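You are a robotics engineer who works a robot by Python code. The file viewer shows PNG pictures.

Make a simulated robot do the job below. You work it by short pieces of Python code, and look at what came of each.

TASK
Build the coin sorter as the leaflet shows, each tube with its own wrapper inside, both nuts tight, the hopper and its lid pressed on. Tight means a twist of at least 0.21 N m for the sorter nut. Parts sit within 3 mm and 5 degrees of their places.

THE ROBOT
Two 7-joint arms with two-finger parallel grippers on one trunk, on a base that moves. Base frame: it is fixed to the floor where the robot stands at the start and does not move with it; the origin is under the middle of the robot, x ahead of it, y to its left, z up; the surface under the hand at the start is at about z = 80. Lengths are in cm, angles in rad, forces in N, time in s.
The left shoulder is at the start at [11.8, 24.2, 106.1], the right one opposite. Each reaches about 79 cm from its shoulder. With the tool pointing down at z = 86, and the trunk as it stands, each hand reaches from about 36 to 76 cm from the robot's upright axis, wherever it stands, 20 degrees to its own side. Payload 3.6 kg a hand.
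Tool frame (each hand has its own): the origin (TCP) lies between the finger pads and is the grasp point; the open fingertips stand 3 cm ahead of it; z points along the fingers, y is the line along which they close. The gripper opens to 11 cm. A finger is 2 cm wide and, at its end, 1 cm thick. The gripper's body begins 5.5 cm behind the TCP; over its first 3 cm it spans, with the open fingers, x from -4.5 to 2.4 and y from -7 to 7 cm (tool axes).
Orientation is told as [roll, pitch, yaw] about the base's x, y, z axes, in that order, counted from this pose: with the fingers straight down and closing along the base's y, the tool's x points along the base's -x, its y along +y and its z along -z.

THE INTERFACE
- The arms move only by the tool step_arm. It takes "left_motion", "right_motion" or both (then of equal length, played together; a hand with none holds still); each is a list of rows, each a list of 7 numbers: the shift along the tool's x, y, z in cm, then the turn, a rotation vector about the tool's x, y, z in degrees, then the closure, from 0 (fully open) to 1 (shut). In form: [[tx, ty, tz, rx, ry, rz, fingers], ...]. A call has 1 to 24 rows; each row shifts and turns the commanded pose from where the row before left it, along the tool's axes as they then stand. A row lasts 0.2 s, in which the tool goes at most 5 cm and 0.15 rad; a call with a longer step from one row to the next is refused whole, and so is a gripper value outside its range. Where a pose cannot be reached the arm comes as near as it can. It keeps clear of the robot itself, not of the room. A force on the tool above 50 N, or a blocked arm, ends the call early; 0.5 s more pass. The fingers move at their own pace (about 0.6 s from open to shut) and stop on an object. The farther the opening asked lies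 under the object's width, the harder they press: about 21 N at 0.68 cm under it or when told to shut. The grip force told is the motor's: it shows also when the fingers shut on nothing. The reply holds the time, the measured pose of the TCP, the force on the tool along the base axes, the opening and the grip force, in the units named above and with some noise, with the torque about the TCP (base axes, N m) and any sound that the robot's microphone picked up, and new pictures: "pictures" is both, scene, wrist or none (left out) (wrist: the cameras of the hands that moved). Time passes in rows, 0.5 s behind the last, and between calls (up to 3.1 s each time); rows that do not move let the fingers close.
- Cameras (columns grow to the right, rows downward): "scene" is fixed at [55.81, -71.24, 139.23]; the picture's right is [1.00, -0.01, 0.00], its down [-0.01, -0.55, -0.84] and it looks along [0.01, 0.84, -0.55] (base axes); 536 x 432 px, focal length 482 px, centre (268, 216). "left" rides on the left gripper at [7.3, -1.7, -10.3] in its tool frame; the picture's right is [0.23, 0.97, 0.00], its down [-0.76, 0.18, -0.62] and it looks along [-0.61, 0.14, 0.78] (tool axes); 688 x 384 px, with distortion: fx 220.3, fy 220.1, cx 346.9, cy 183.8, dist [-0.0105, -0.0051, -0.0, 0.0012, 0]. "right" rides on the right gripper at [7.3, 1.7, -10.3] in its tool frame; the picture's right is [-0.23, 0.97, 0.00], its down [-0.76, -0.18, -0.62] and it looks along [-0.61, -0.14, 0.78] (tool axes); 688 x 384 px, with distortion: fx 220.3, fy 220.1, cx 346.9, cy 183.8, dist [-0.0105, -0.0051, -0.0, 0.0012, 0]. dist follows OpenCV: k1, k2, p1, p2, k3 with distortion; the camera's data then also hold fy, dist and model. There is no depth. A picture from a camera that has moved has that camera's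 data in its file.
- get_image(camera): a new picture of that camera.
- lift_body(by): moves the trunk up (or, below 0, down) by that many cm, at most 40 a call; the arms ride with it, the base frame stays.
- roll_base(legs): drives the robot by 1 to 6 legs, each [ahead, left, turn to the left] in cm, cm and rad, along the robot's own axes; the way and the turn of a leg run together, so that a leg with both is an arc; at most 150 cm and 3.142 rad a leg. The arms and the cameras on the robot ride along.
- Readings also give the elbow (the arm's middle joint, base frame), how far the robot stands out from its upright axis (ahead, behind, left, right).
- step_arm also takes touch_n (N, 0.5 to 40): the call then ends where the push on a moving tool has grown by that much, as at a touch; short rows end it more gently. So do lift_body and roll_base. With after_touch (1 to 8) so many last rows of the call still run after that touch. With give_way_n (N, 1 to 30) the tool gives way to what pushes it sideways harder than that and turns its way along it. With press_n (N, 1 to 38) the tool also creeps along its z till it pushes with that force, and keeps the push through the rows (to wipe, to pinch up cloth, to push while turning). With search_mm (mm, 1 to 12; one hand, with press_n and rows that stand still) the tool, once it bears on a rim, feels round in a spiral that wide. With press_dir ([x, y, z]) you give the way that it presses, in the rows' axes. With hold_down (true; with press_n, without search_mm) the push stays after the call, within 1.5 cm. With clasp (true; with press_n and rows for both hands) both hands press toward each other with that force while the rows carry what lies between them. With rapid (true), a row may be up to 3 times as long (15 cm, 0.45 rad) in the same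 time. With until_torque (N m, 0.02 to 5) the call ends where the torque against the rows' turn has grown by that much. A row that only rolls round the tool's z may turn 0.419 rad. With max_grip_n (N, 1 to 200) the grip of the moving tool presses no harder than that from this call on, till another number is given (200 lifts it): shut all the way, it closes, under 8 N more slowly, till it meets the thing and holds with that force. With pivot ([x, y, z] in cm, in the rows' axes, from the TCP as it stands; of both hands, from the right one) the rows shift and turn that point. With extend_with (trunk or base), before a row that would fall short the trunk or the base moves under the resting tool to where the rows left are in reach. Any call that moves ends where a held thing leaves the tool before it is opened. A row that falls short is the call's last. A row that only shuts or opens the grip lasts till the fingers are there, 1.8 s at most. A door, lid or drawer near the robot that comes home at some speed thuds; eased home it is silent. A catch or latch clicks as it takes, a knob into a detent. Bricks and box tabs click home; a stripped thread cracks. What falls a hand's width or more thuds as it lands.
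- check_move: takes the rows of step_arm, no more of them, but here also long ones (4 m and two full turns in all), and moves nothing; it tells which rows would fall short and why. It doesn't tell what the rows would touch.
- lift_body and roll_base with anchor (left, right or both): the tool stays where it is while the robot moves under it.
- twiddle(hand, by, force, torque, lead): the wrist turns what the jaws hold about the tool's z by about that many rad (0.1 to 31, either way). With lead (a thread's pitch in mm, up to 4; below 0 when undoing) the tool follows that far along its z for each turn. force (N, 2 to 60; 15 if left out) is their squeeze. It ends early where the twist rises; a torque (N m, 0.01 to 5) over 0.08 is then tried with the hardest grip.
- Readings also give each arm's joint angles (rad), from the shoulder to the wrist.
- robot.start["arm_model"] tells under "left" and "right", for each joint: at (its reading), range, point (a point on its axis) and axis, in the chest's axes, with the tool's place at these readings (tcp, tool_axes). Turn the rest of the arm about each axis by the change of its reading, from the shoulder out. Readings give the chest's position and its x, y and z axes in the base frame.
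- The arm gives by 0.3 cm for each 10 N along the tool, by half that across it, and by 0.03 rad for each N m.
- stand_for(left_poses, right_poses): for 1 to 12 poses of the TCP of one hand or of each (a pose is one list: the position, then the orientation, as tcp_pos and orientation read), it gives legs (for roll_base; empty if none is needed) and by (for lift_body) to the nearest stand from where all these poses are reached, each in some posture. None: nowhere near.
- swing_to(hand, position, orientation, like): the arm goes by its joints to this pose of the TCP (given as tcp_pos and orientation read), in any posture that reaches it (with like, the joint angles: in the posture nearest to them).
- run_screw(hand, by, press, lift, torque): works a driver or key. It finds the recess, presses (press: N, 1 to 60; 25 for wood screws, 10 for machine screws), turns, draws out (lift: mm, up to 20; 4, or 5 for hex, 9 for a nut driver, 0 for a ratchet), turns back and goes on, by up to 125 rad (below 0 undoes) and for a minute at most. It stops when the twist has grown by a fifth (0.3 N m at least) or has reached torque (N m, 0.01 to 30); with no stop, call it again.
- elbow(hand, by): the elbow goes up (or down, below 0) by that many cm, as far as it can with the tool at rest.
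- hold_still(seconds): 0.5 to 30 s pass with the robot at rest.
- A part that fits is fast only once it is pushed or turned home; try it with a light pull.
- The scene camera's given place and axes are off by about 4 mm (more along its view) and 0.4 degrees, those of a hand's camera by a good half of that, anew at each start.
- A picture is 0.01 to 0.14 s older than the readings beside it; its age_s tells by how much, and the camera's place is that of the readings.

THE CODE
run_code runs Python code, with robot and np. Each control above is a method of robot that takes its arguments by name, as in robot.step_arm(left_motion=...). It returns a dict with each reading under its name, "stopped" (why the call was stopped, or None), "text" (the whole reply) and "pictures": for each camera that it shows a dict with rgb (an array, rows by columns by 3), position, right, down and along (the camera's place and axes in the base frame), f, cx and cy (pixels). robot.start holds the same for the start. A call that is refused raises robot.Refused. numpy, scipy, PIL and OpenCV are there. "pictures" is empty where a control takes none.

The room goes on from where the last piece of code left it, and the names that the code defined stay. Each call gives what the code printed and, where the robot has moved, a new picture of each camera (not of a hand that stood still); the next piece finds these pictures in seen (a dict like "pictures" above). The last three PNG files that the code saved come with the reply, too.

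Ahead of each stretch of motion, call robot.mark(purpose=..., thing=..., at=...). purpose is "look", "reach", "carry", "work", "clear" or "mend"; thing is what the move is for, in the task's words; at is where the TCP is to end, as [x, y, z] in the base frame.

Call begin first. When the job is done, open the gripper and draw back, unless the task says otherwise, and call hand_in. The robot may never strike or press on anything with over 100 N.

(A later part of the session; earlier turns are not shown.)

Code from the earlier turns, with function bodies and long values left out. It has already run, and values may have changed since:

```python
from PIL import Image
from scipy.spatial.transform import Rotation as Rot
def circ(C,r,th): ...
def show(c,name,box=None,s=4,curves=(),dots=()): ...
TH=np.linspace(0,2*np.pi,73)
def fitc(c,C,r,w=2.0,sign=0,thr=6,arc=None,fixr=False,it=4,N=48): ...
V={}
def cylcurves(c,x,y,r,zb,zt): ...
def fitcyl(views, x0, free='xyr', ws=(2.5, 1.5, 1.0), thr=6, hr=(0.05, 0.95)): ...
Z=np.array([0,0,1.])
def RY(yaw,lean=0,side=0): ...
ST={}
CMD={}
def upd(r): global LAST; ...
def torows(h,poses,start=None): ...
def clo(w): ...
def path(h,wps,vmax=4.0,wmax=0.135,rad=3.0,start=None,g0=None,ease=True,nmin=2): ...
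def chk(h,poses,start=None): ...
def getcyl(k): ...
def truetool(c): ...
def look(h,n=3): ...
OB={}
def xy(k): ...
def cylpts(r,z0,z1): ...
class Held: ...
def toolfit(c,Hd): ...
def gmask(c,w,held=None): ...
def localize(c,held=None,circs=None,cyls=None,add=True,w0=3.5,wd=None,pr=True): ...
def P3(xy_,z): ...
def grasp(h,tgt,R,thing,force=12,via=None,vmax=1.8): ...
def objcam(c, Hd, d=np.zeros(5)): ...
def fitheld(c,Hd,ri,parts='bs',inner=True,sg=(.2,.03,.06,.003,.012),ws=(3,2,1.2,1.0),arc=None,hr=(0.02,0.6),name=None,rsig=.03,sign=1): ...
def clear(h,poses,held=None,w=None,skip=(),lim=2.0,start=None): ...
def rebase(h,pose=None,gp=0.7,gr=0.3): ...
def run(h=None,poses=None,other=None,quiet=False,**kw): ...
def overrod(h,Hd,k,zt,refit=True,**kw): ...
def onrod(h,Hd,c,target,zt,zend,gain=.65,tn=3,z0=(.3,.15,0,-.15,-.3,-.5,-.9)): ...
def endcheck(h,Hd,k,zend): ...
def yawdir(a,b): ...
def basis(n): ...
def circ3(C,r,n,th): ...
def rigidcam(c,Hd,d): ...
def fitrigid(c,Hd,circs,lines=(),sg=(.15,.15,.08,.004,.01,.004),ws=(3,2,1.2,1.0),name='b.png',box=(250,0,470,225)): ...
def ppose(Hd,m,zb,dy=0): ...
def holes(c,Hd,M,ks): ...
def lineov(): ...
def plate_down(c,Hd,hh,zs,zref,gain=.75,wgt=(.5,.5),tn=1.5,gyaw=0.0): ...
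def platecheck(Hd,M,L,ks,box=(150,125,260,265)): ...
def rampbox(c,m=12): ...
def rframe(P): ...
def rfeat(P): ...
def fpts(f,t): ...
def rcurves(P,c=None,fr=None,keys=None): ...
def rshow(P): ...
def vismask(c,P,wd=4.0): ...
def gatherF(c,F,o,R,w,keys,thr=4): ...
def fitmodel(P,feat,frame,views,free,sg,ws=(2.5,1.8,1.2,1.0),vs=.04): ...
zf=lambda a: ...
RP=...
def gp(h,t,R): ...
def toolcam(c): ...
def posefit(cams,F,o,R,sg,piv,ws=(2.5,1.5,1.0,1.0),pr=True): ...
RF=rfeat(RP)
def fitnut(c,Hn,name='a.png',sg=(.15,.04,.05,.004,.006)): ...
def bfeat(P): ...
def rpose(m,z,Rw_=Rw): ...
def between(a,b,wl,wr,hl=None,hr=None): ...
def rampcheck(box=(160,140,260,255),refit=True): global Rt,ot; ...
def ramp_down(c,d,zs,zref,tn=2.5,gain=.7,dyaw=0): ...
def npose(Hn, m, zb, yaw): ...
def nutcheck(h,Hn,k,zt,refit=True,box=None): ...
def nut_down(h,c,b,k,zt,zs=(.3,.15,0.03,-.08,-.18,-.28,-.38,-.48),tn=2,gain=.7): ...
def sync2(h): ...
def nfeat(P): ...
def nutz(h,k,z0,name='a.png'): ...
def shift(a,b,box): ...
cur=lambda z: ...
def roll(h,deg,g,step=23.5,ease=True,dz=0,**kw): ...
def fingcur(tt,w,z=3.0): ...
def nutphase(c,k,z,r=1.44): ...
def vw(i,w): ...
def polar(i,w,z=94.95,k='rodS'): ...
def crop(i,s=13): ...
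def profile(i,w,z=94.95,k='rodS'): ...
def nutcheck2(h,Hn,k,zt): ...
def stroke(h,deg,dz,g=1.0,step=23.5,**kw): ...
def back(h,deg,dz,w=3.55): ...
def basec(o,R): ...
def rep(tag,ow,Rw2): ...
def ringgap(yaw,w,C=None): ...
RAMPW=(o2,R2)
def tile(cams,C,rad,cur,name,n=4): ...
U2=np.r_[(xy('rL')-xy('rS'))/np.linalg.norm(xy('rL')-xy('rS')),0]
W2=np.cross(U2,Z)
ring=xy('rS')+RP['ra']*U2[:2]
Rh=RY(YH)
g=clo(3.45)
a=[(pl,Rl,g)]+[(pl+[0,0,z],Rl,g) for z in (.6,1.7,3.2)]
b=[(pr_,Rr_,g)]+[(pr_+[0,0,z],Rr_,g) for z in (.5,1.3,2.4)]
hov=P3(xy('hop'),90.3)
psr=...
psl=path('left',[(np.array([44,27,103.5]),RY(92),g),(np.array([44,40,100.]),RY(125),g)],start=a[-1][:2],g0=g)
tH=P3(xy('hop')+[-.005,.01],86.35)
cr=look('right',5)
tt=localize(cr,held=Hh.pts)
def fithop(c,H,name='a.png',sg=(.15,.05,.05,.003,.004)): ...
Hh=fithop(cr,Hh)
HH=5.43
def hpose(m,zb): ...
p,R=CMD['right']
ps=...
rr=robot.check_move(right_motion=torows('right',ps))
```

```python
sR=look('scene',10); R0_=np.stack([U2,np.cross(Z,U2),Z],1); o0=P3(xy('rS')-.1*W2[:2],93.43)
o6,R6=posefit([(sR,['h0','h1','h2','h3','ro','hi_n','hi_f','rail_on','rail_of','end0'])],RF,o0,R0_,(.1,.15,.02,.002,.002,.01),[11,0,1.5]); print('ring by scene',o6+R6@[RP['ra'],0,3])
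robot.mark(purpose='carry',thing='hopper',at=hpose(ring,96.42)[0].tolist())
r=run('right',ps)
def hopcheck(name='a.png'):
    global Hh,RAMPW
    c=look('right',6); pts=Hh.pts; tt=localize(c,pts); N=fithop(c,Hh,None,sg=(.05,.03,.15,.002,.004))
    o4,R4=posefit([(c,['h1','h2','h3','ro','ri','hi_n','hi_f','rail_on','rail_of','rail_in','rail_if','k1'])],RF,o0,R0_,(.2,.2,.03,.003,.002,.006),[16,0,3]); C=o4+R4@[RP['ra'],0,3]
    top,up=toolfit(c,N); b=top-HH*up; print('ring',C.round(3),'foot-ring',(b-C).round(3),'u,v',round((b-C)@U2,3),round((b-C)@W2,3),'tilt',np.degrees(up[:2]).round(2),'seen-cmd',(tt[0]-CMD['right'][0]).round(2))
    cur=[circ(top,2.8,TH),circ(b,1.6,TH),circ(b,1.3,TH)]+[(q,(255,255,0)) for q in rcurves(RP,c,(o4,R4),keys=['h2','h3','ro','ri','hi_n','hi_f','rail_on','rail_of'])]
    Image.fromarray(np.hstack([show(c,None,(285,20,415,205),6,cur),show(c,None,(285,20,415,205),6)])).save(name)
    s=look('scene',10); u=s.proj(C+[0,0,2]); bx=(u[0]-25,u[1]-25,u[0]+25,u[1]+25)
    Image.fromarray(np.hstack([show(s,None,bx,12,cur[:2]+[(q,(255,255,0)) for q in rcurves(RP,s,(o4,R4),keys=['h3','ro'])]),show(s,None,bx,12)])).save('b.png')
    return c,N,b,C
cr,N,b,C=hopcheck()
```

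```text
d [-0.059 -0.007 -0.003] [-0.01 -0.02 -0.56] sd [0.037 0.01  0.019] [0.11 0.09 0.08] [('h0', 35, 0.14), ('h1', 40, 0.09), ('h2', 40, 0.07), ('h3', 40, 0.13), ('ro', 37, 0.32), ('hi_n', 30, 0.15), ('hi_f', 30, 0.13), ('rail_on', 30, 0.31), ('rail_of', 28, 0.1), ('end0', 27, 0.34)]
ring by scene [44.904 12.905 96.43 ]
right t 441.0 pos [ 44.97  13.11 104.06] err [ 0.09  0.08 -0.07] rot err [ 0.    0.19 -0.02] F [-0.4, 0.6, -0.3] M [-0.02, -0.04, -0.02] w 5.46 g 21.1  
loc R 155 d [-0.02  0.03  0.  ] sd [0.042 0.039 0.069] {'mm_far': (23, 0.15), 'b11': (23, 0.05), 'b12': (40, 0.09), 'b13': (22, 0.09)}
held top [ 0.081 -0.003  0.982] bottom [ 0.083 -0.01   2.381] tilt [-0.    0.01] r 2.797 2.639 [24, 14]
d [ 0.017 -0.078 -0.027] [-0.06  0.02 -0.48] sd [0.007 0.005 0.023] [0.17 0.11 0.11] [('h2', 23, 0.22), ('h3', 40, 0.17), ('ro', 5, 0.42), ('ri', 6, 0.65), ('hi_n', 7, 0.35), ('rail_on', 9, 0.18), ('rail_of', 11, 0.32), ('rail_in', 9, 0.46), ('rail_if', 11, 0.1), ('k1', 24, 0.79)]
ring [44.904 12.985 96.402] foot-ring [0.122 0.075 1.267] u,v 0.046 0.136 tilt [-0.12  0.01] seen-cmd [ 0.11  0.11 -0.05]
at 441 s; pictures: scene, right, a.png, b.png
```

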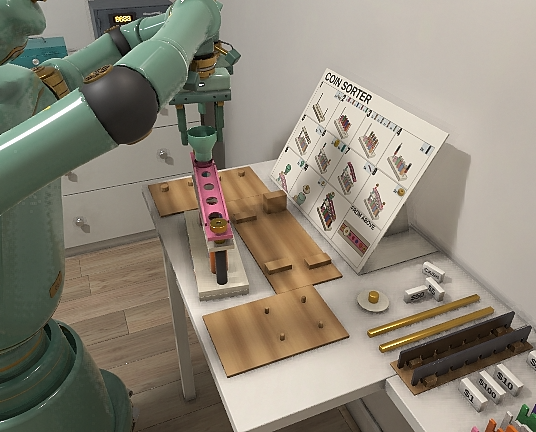

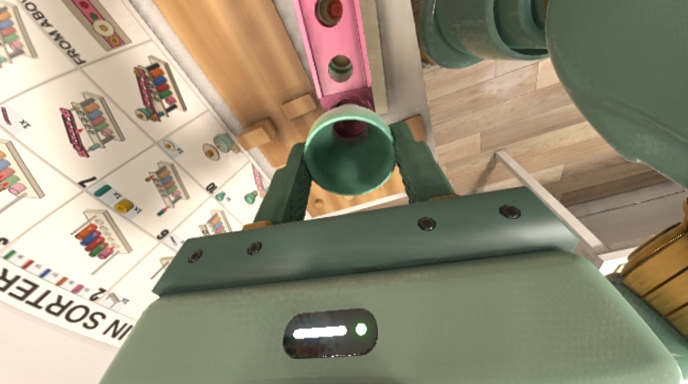

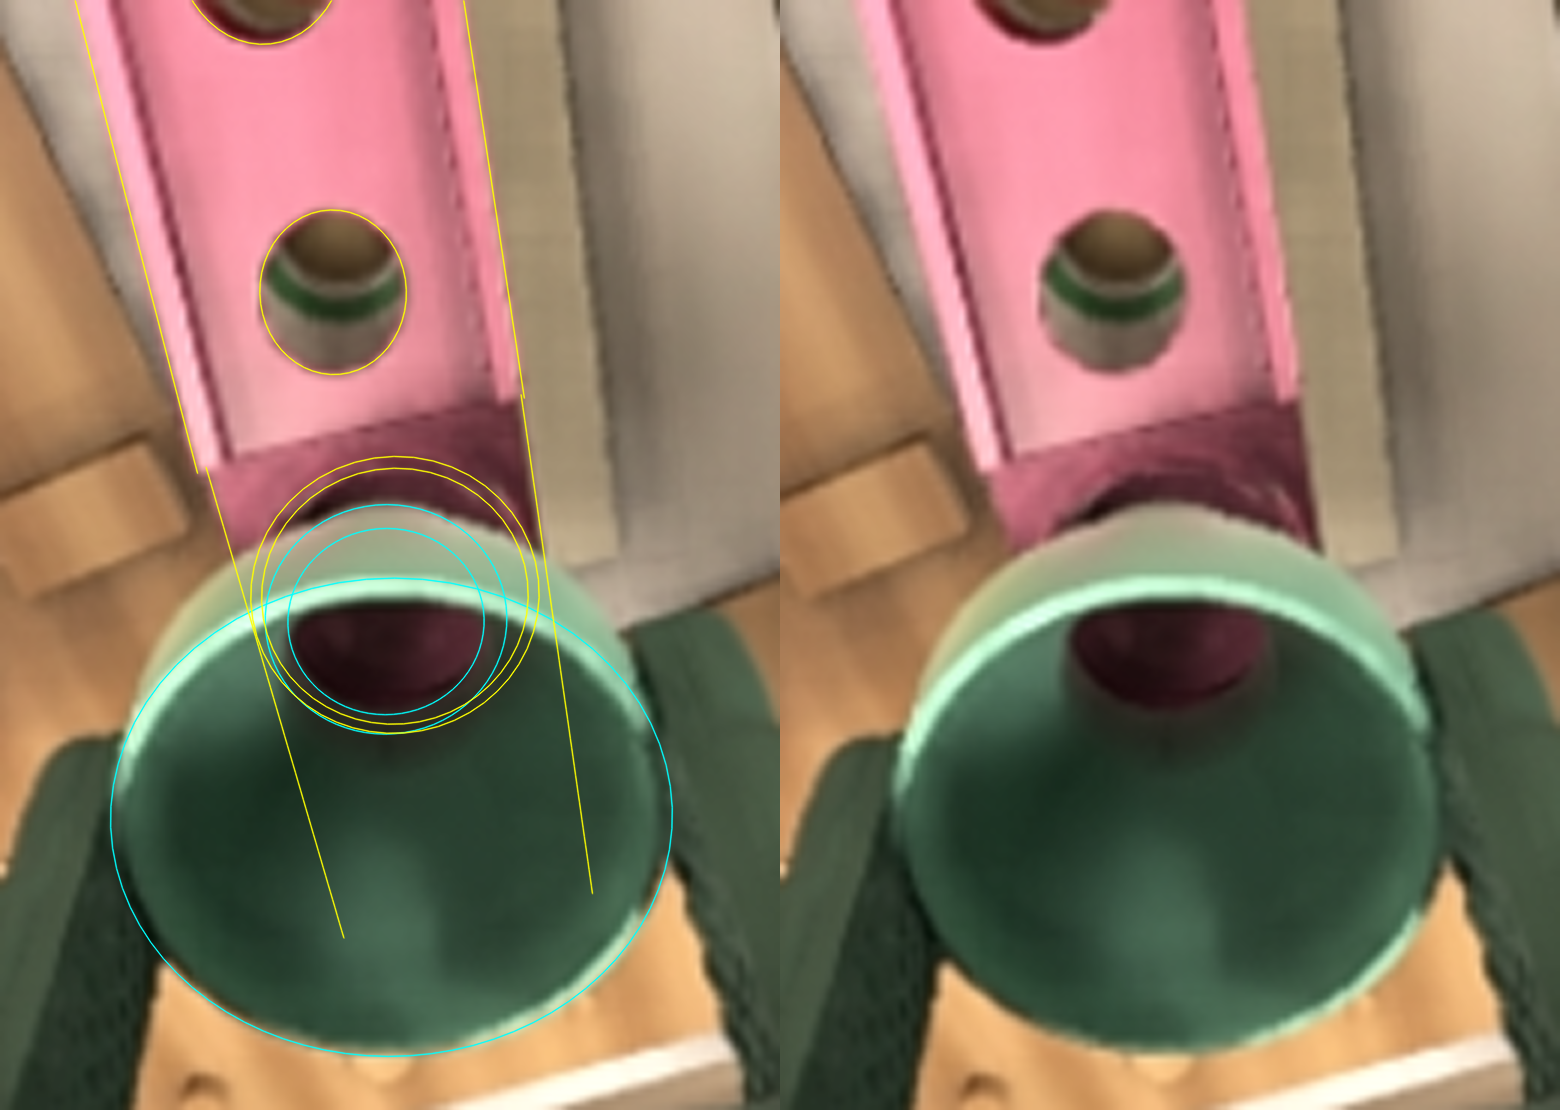

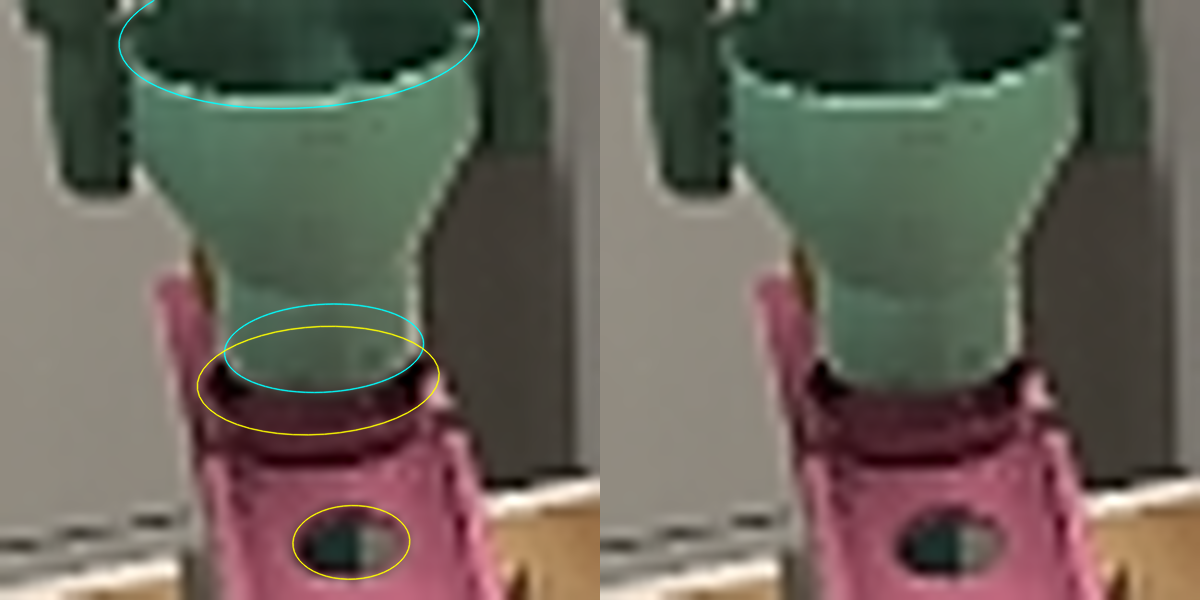

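```python
p,R=CMD['right']; d=-(b-C)[:2]*.8; s_=truetool(cr)[0]-p; p=p+s_*[.7,.7,1]; CMD['right']=(p,R); h0=b[2]-C[2]
ps=[(p+[*(d*min(1,(i+1)/2)),z-h0],R,1.0) for i,z in enumerate((1.1,.9,.72,.57,.44,.32,.2,.1,0,-.1))]
r=run('right',ps,touch_n=4); print([l for l in r['text'].split('\n') if not l.startswith(('left','right','chest','trunk','robot','stands','clock'))])
cr,N,b,C=hopcheck()
```

```text
right t 443.5 pos [ 44.76  13.09 102.98] err [-0.1   0.04 -0.  ] rot err [ 0.17  0.23 -0.02] F [-1.8, 4.4, -3.6] M [-0.01, -0.08, -0.07] w 5.46 g 21.1 STOP stopped in row 10 (right hand): the force on the tool changed by as much as was asked; the commanded pose now lies on the row's line, as far along as the tool got
['heard: snap', "stopped in row 10 (right hand): the force on the tool changed by as much as was asked; the commanded pose now lies on the row's line, as far along as the tool got"]
loc R 157 d [-0.07 -0.01 -0.03] sd [0.043 0.038 0.069] {'mm_far': (23, 0.12), 'b11': (17, 0.12), 'b12': (40, 0.11), 'b13': (17, 0.14)}
held top [ 0.079 -0.007  0.976] bottom [ 0.081 -0.015  2.376] tilt [0.   0.03] r 2.797 2.637 [25, 15]
d [-0.01  -0.04  -0.047] [-0.04 -0.01 -0.65] sd [0.009 0.005 0.022] [0.17 0.11 0.1 ] [('h2', 23, 0.2), ('h3', 40, 0.44), ('hi_n', 5, 0.18), ('rail_on', 9, 0.24), ('rail_of', 11, 0.17), ('rail_in', 7, 0.51), ('rail_if', 11, 0.09), ('k1', 30, 0.41)]
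ring [44.881 12.951 96.384] foot-ring [-0.009  0.055  0.204] u,v 0.055 0.004 tilt [-0.11 -0.13] seen-cmd [-0.02  0.02  0.02]
at 443 s; pictures: scene, right, a.png, b.png
```

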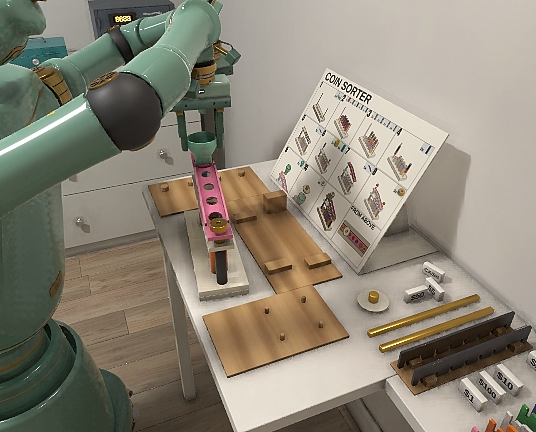

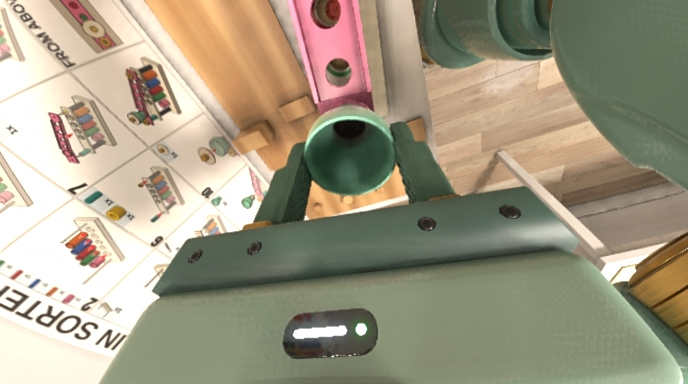

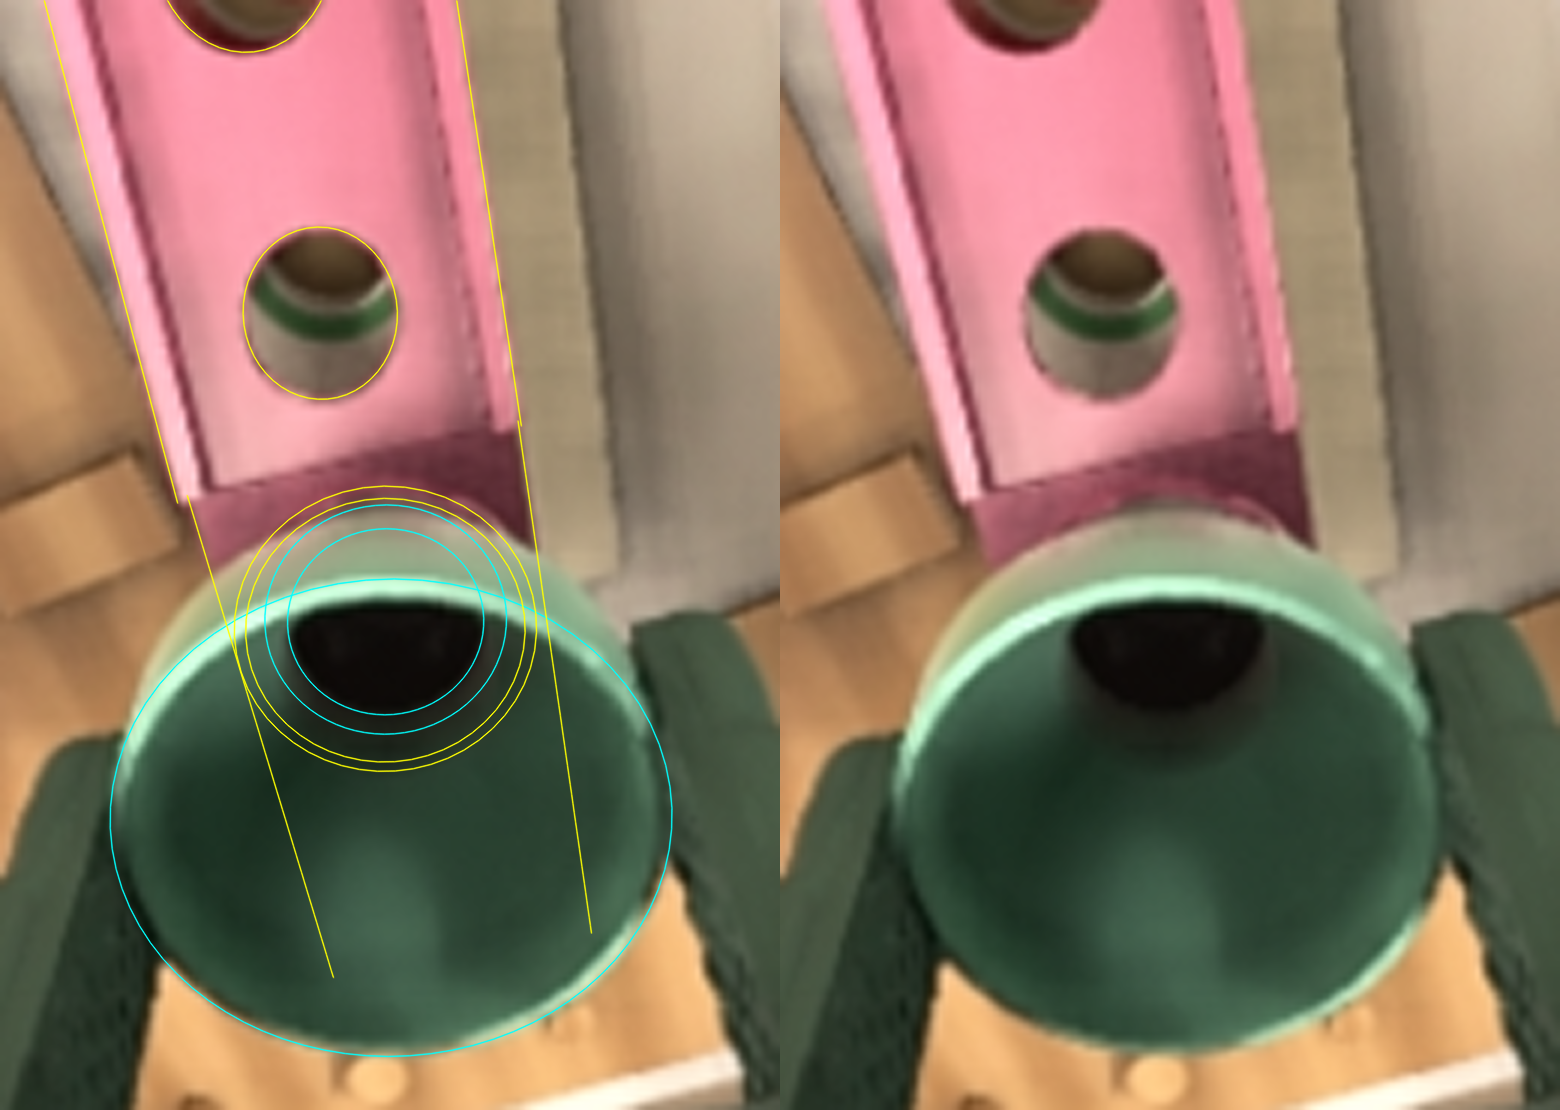

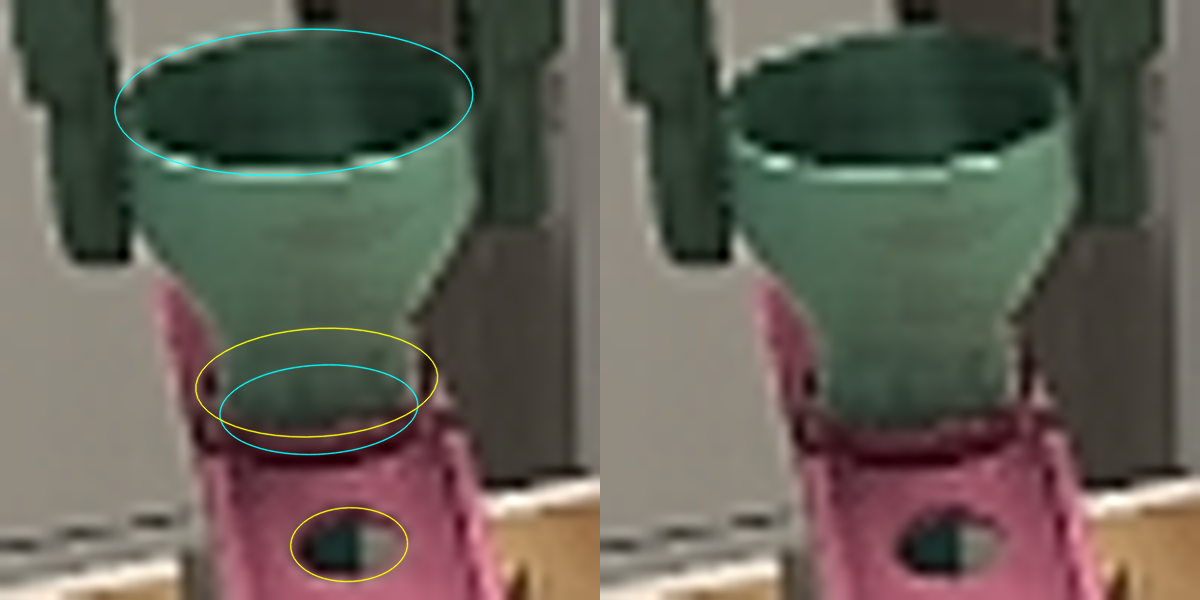

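```python
def extra(r): print([l for l in r['text'].split('\n') if l.startswith('heard')])
p,R=CMD['right']
robot.mark(purpose='work',thing='hopper',at=(p+[0,0,-.2]).tolist())
r=run('right',[(p+[-.02,.05,-z],R,1.0) for z in (.12,.24,.36,.48,.58)]); extra(r)
cr,N,b,C=hopcheck()
```

```text
right t 444.6 pos [ 44.76  13.1  102.96] err [-0.08  0.    0.56] rot err [ 0.01  0.05 -0.09] F [2.6, 3.2, 11.7] M [0.13, 0.06, 0.01] w 5.46 g 21.2  
[]
loc R 159 d [-0.07  0.02  0.  ] sd [0.042 0.038 0.068] {'mm_far': (23, 0.11), 'b11': (17, 0.1), 'b12': (40, 0.09), 'b13': (17, 0.12)}
held top [ 0.08  -0.006  0.978] bottom [ 0.082 -0.013  2.378] tilt [-0.01  0.03] r 2.799 2.636 [25, 14]
d [ 0.032 -0.057 -0.027] [-0.03  0.01 -0.77] sd [0.008 0.005 0.022] [0.17 0.11 0.1 ] [('h2', 24, 0.17), ('h3', 40, 0.24), ('ro', 4, 0.6), ('hi_n', 5, 0.18), ('rail_on', 9, 0.23), ('rail_of', 11, 0.12), ('rail_in', 7, 0.47), ('rail_if', 11, 0.11), ('k1', 26, 0.69)]
ring [44.894 12.997 96.402] foot-ring [-0.01   0.037  0.157] u,v 0.039 -0.002 tilt [-0.27  0.02] seen-cmd [-0.01  0.02  0.57]
at 445 s; pictures: scene, a.png, b.png
```

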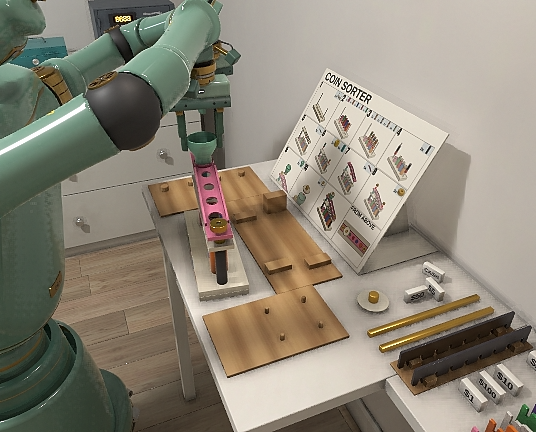

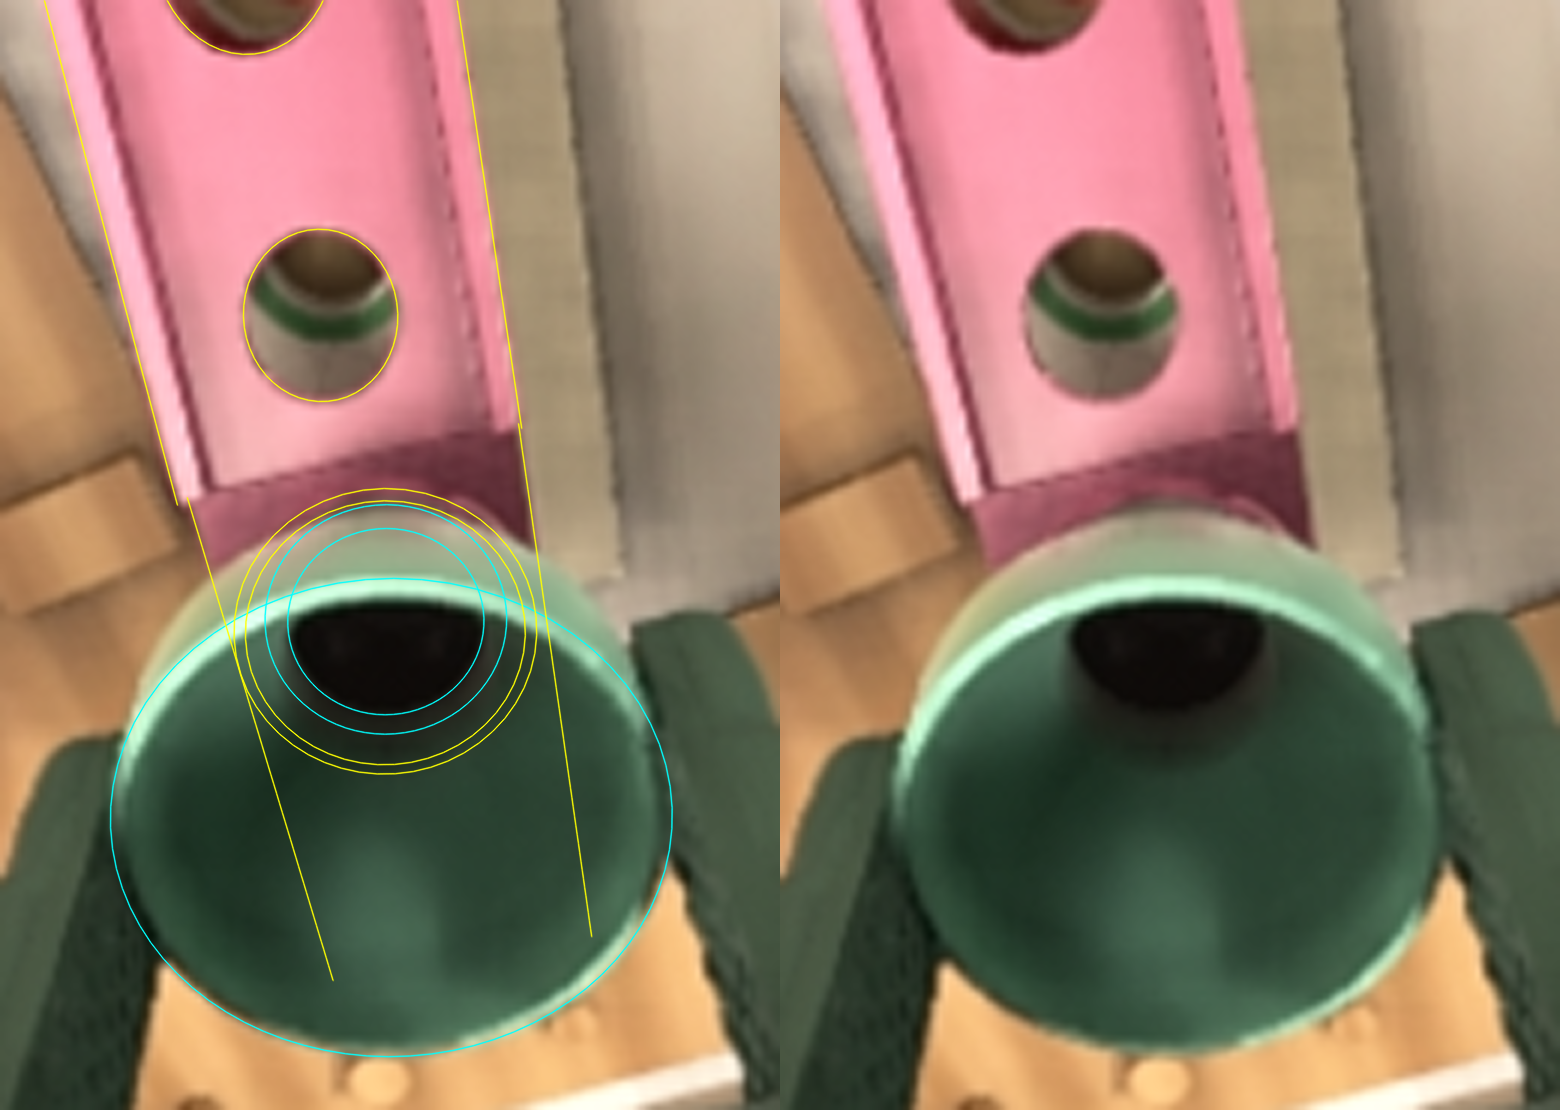

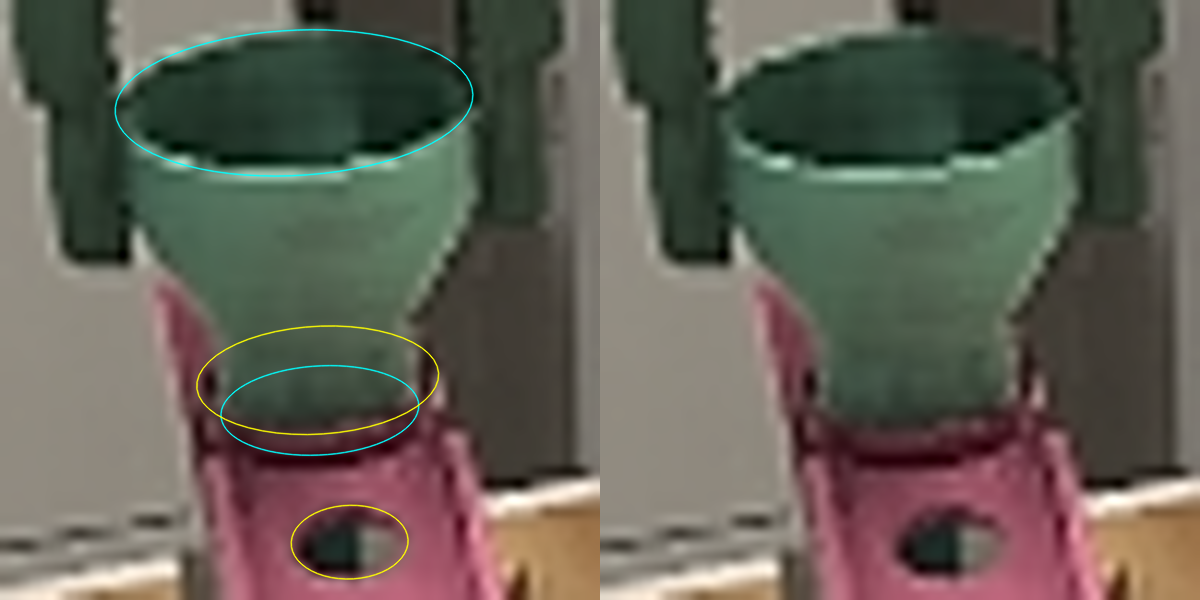

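```python
top,up=toolfit(cr,N); V['H.x'],V['H.y'],V['H.z']=top; print('hopper rim',top); OB['H']=(*xy('H'),2.82,102.0); RINGC=C.copy(); cH=cr
LEAN=21; Rk=RY(193,LEAN); K=np.array([-.3,0,3.0]); tK=P3(xy('knob'),81.16)-Rk@K; print(tK)
p,R=CMD['right']; g=clo(7.0); p1=p+[0,0,.42]
ps0=[(p1,R,1.0),(p1,R,g)]+[(p1+[0,0,z],R,g) for z in (.8,2.3,4.0)]
hov=tK+[0,0,3.6]
ps=path('right',[(np.array([55,3,106.]),RY(130,7),clo(5)),(np.array([70,-7,96.]),RY(180,19),clo(3.6)),(hov+[0,0,2.5],Rk,clo(3.6)),(hov,Rk,clo(3.6))],start=ps0[-1][:2],g0=g,rad=4)
clear('right',ps+[(tK,Rk,clo(3.6))],start=ps0[-1][:2],w=3.6); print(len(ps)); print(robot.check_move(right_motion=torows('right',ps0+ps+[(tK,Rk,.6)]))['text'])
for yw in (193,215,235):
    Rp=RY(yw,LEAN); t=P3(xy('H'),102.65)-Rp@K
    print(yw,end=' '); chk('right',[ps0[-1],ps[5],ps[10],ps[-1],(tK,Rk,1),(tK+[-2,1,10],Rk,1),(np.array([58,2,106.]),RY((yw+193)/2,LEAN),1),(t+[0,0,3],Rp,1),(t,Rp,1),(t+[0,0,7],Rp,1)])
```

```text
hopper rim [ 44.858  13.037 101.99 ]
[75.025 -9.069 84.068]
clearance {'H/fing': 1.55, 'zmin/fing': 80.91, 'knob/fing': 0.9, 'lid/fing': 0.21}
15
every row is in reach
193 every row is in reach
215 every row is in reach
235 every row is in reach
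at 445 s; pictures: scene
```

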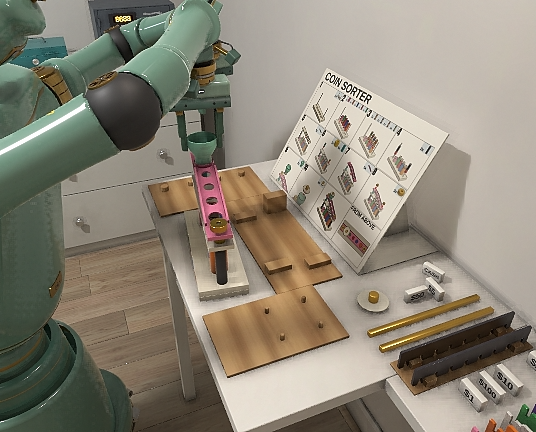

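```python
robot.mark(purpose='clear',thing='hopper',at=ps0[-1][0].tolist())
r=run('right',ps0); extra(r)
robot.mark(purpose='reach',thing='lid',at=hov.tolist())
r=run('right',ps); extra(r)
cr=look('right',5); tt=localize(cr)
q,_,e=fitcyl([(cr,'tbs')],getcyl('knob'),'xy',ws=(3,2,1.2,1)); q2,_,e2=fitcyl([(cr,'tn')],getcyl('disc'),'xy',ws=(3,2,1.2,1),thr=4); print(q,e,q2,e2,'seen-cmd',tt[0]-CMD['right'][0],np.degrees(Rot.from_matrix(tt[1]@CMD['right'][1].T).as_rotvec()))
u=cr.proj(P3(xy('knob'),81)); show(cr,'a.png',(u[0]-100,u[1]-85,u[0]+100,u[1]+75),6,cylcurves(cr,*getcyl('knob'))+cylcurves(cr,*getcyl('disc'))[:1])
sH=look('scene',10); u=sH.proj(P3(xy('H'),99)); show(sH,'b.png',(u[0]-30,u[1]-32,u[0]+30,u[1]+32),14,cylcurves(sH,*xy('H'),2.8,100.6,102)+cylcurves(sH,*xy('H'),1.6,97.15,98.1)[1:]);
```

```text
right t 446.2 pos [ 44.83  13.14 106.94] err [-0.02  0.04  0.12] rot err [ 0.03  0.18 -0.03] F [0.5, -0.6, -0.5] M [-0.04, -0.01, 0.02] w 6.96 g 0.1  
[]
right t 449.8 pos [75.11 -9.27 87.56] err [ 0.08 -0.2  -0.11] rot err [-0.09  0.02 -0.06] F [-0.5, -0.7, 0.0] M [-0.02, -0.02, -0.01] w 3.63 g 0.0  
[]
loc R 161 d [0.11 0.03 0.09] sd [0.062 0.049 0.06 ] {'b11': (5, 0.31), 'b12': (36, 0.21)}
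[75.506 -8.787  0.88  80.63  82.   ] (0.16, 0.87) [75.72  -9.012  2.79  80.48  80.63 ] (0.15, 0.85) seen-cmd [ 0.024 -0.309 -0.196] [-0.132  0.004 -0.02 ]
at 450 s; pictures: scene, right, a.png, b.png
```

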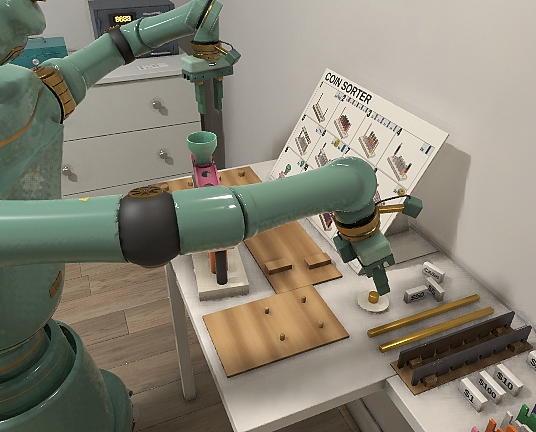

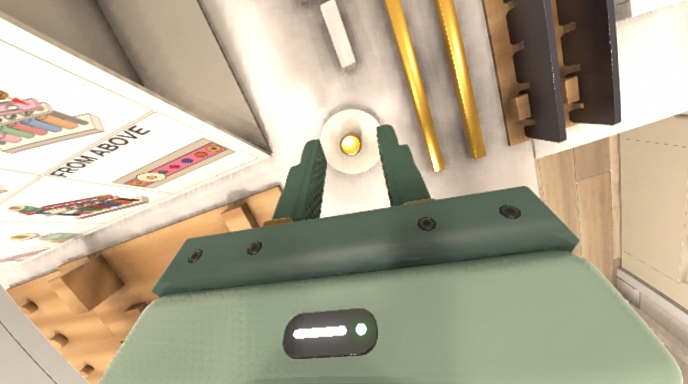

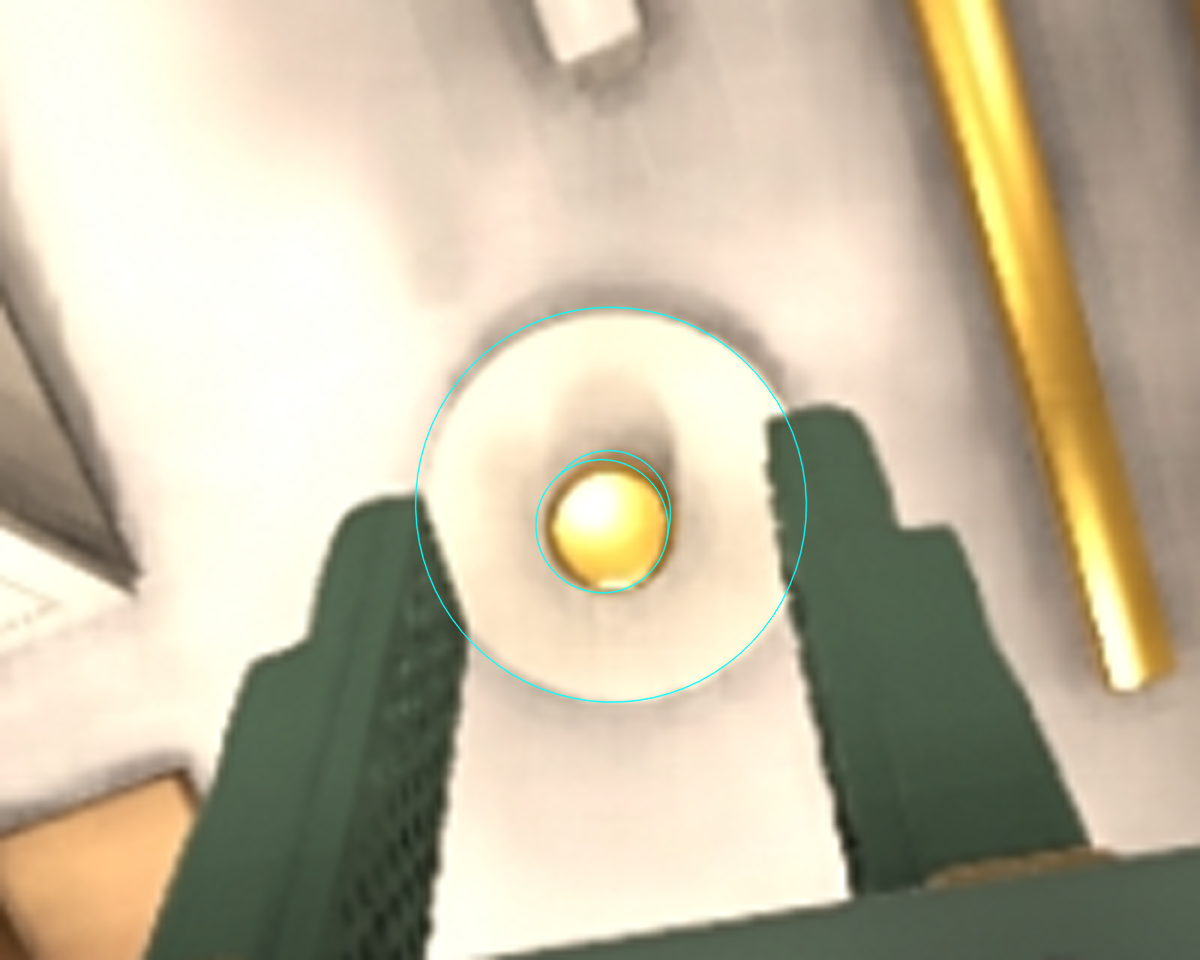

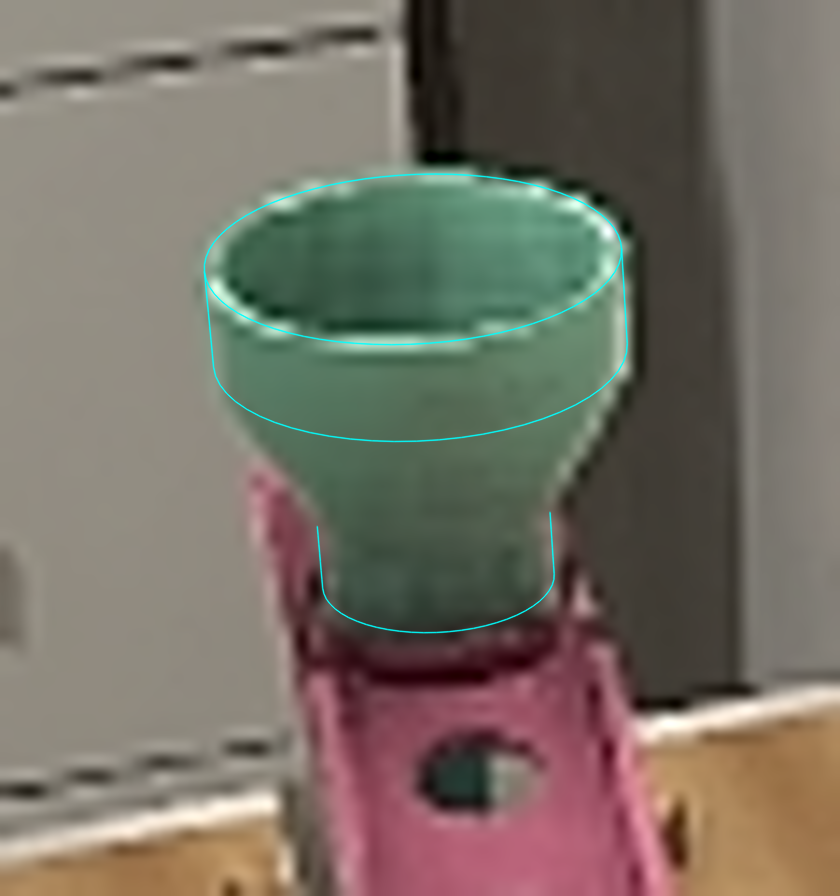

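```python
c=look('right',6); s=look('scene',6)
tt=localize(c,add=False)
print(tt[0],ST['right'][0],CMD['right'][0])
LC=np.array([75.80,-8.89,80.63])
cur=[circ(LC,2.79,TH),circ(LC,.88,TH),circ(LC+[0,0,1.37],.88,TH)]
show(c,'a.png',None,2,cur)
u=c.proj(LC); bx=(u[0]-55,u[1]-50,u[0]+55,u[1]+50)
Image.fromarray(np.hstack([show(c,None,bx,7,cur),show(c,None,bx,7)])).save('b.png')
show(s,'c.png',None,2)
```

```text
loc R 163 d [0.12 0.03 0.1 ] sd [0.062 0.049 0.06 ] {'b11': (5, 0.26), 'b12': (35, 0.25)}
[75.049 -9.386 87.461] [75.108 -9.266 87.559] [75.025 -9.069 87.668]
at 450 s; pictures: a.png, b.png, c.png
```

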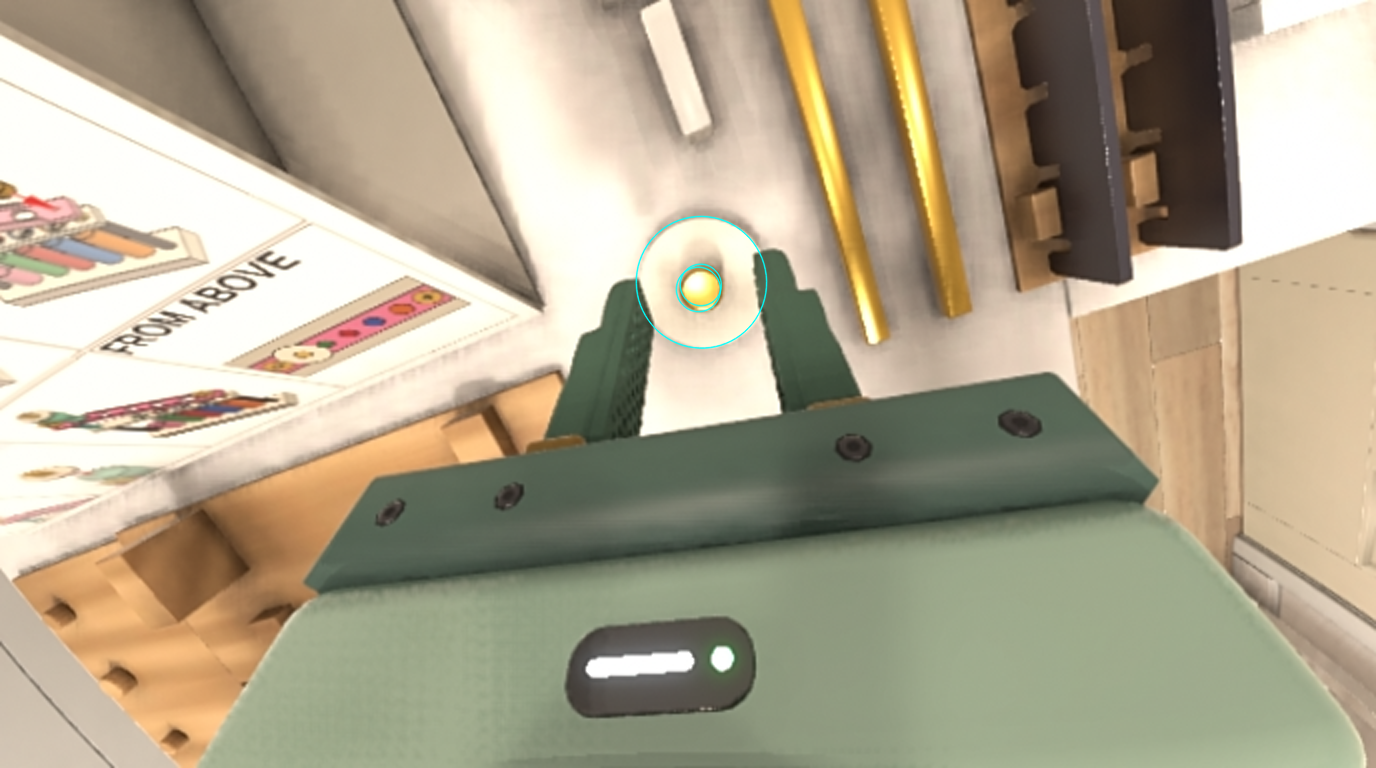

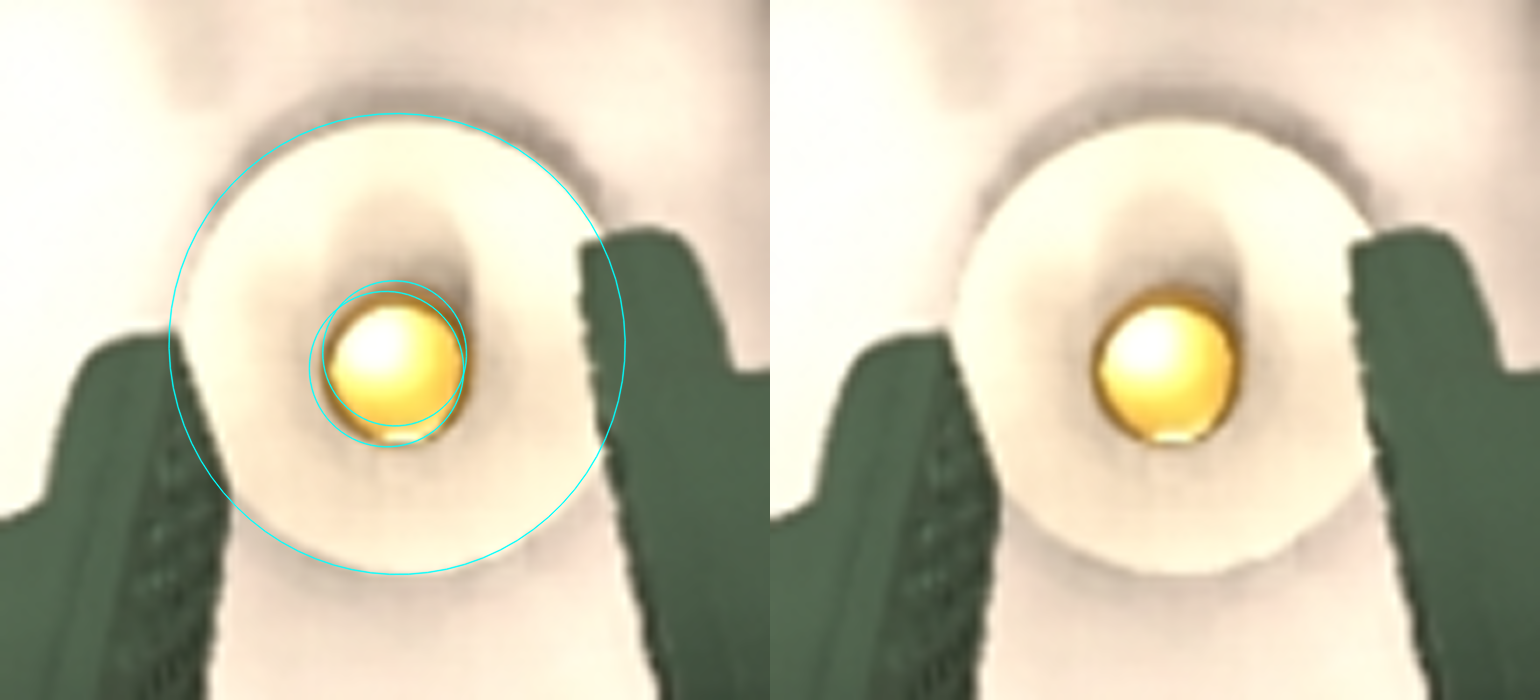

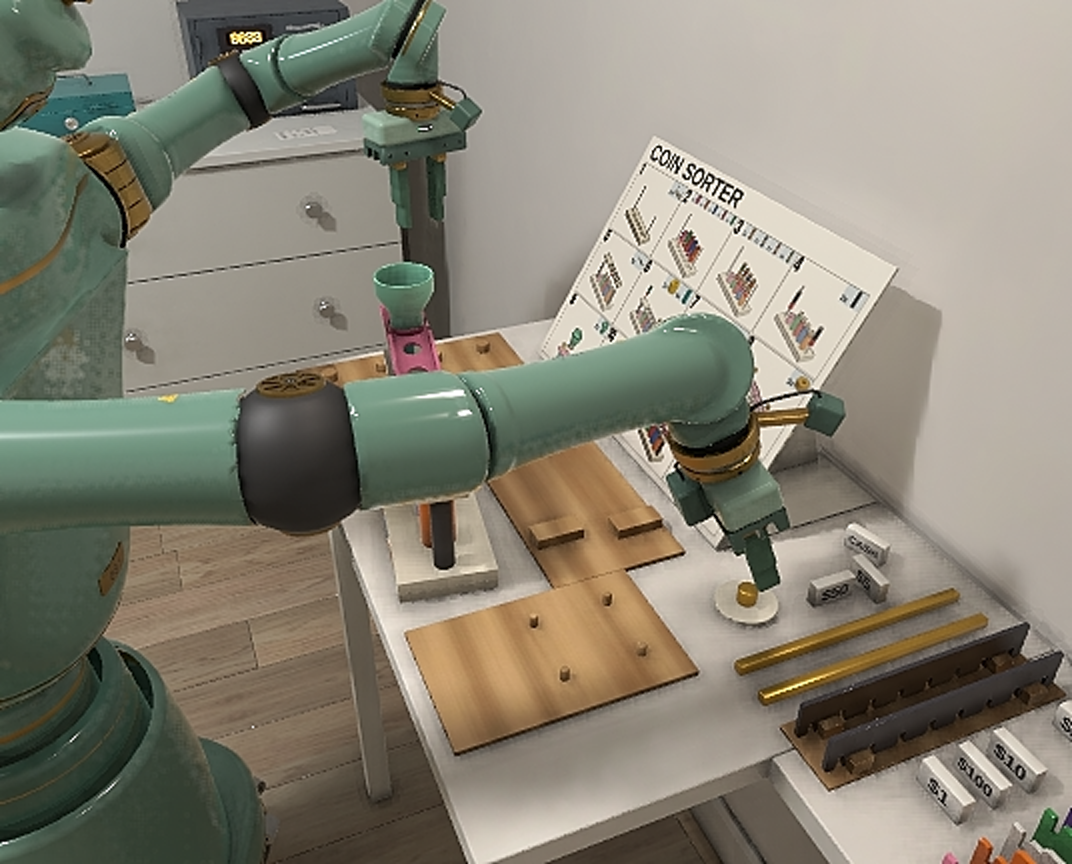

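```python
q=toolcam(c); q.mask=gmask(c,LAST['right_gripper_width']+.1)
p,R=truetool(c)
LF={'disc':('c',np.zeros(3),2.79,np.array([0,0,1.])),'kb':('c',np.zeros(3),.88,np.array([0,0,1.]))}
oL=R.T@(LC-p); RL=R.T
o1,R1=posefit([(q,['disc'])],LF,oL,RL,(.3,.3,.05,.003,.003,.001),[0,0,0])
print('world',p+R@o1)
o2,R2=posefit([(q,['disc'])],LF,oL,RL,(.3,.3,.5,.003,.003,.001),[0,0,0])
print('world',p+R@o2)
cur=[o1+circ([0,0,0],2.79,TH)@R1.T,o1+circ([0,0,0],.88,TH)@R1.T,o1+circ([0,0,1.37],.8,TH)@R1.T]
Image.fromarray(np.hstack([show(q,None,bx,7,cur),show(q,None,bx,7)])).save('b.png')
u=s.proj(LC); bs=(u[0]-25,u[1]-25,u[0]+25,u[1]+20)
Image.fromarray(np.hstack([show(s,None,bs,14,[circ(LC,2.79,TH),circ(LC,.88,TH),circ(LC+[0,0,1.37],.88,TH)]),show(s,None,bs,14)])).save('c.png')
for o in (o1,o2):
    kk=o+R1@[0,0,.53]
    print('needed world shift', (R@(kk-K)).round(3))
```

```text
d [-0.071 -0.137 -0.043] [-0.   -0.02 -0.  ] sd [0.015 0.022 0.048] [0.17 0.17 0.06] [('disc', 25, 0.28)]
world [75.729 -9.027 80.587]
d [-0.071 -0.114 -0.326] [-0. -0. -0.] sd [0.013 0.018 0.067] [0.17 0.17 0.06] [('disc', 26, 0.11)]
world [75.729 -9.004 80.304]
needed world shift [-0.095  0.187 -3.436]
needed world shift [-0.095  0.211 -3.719]
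at 450 s; pictures: b.png, c.png
```

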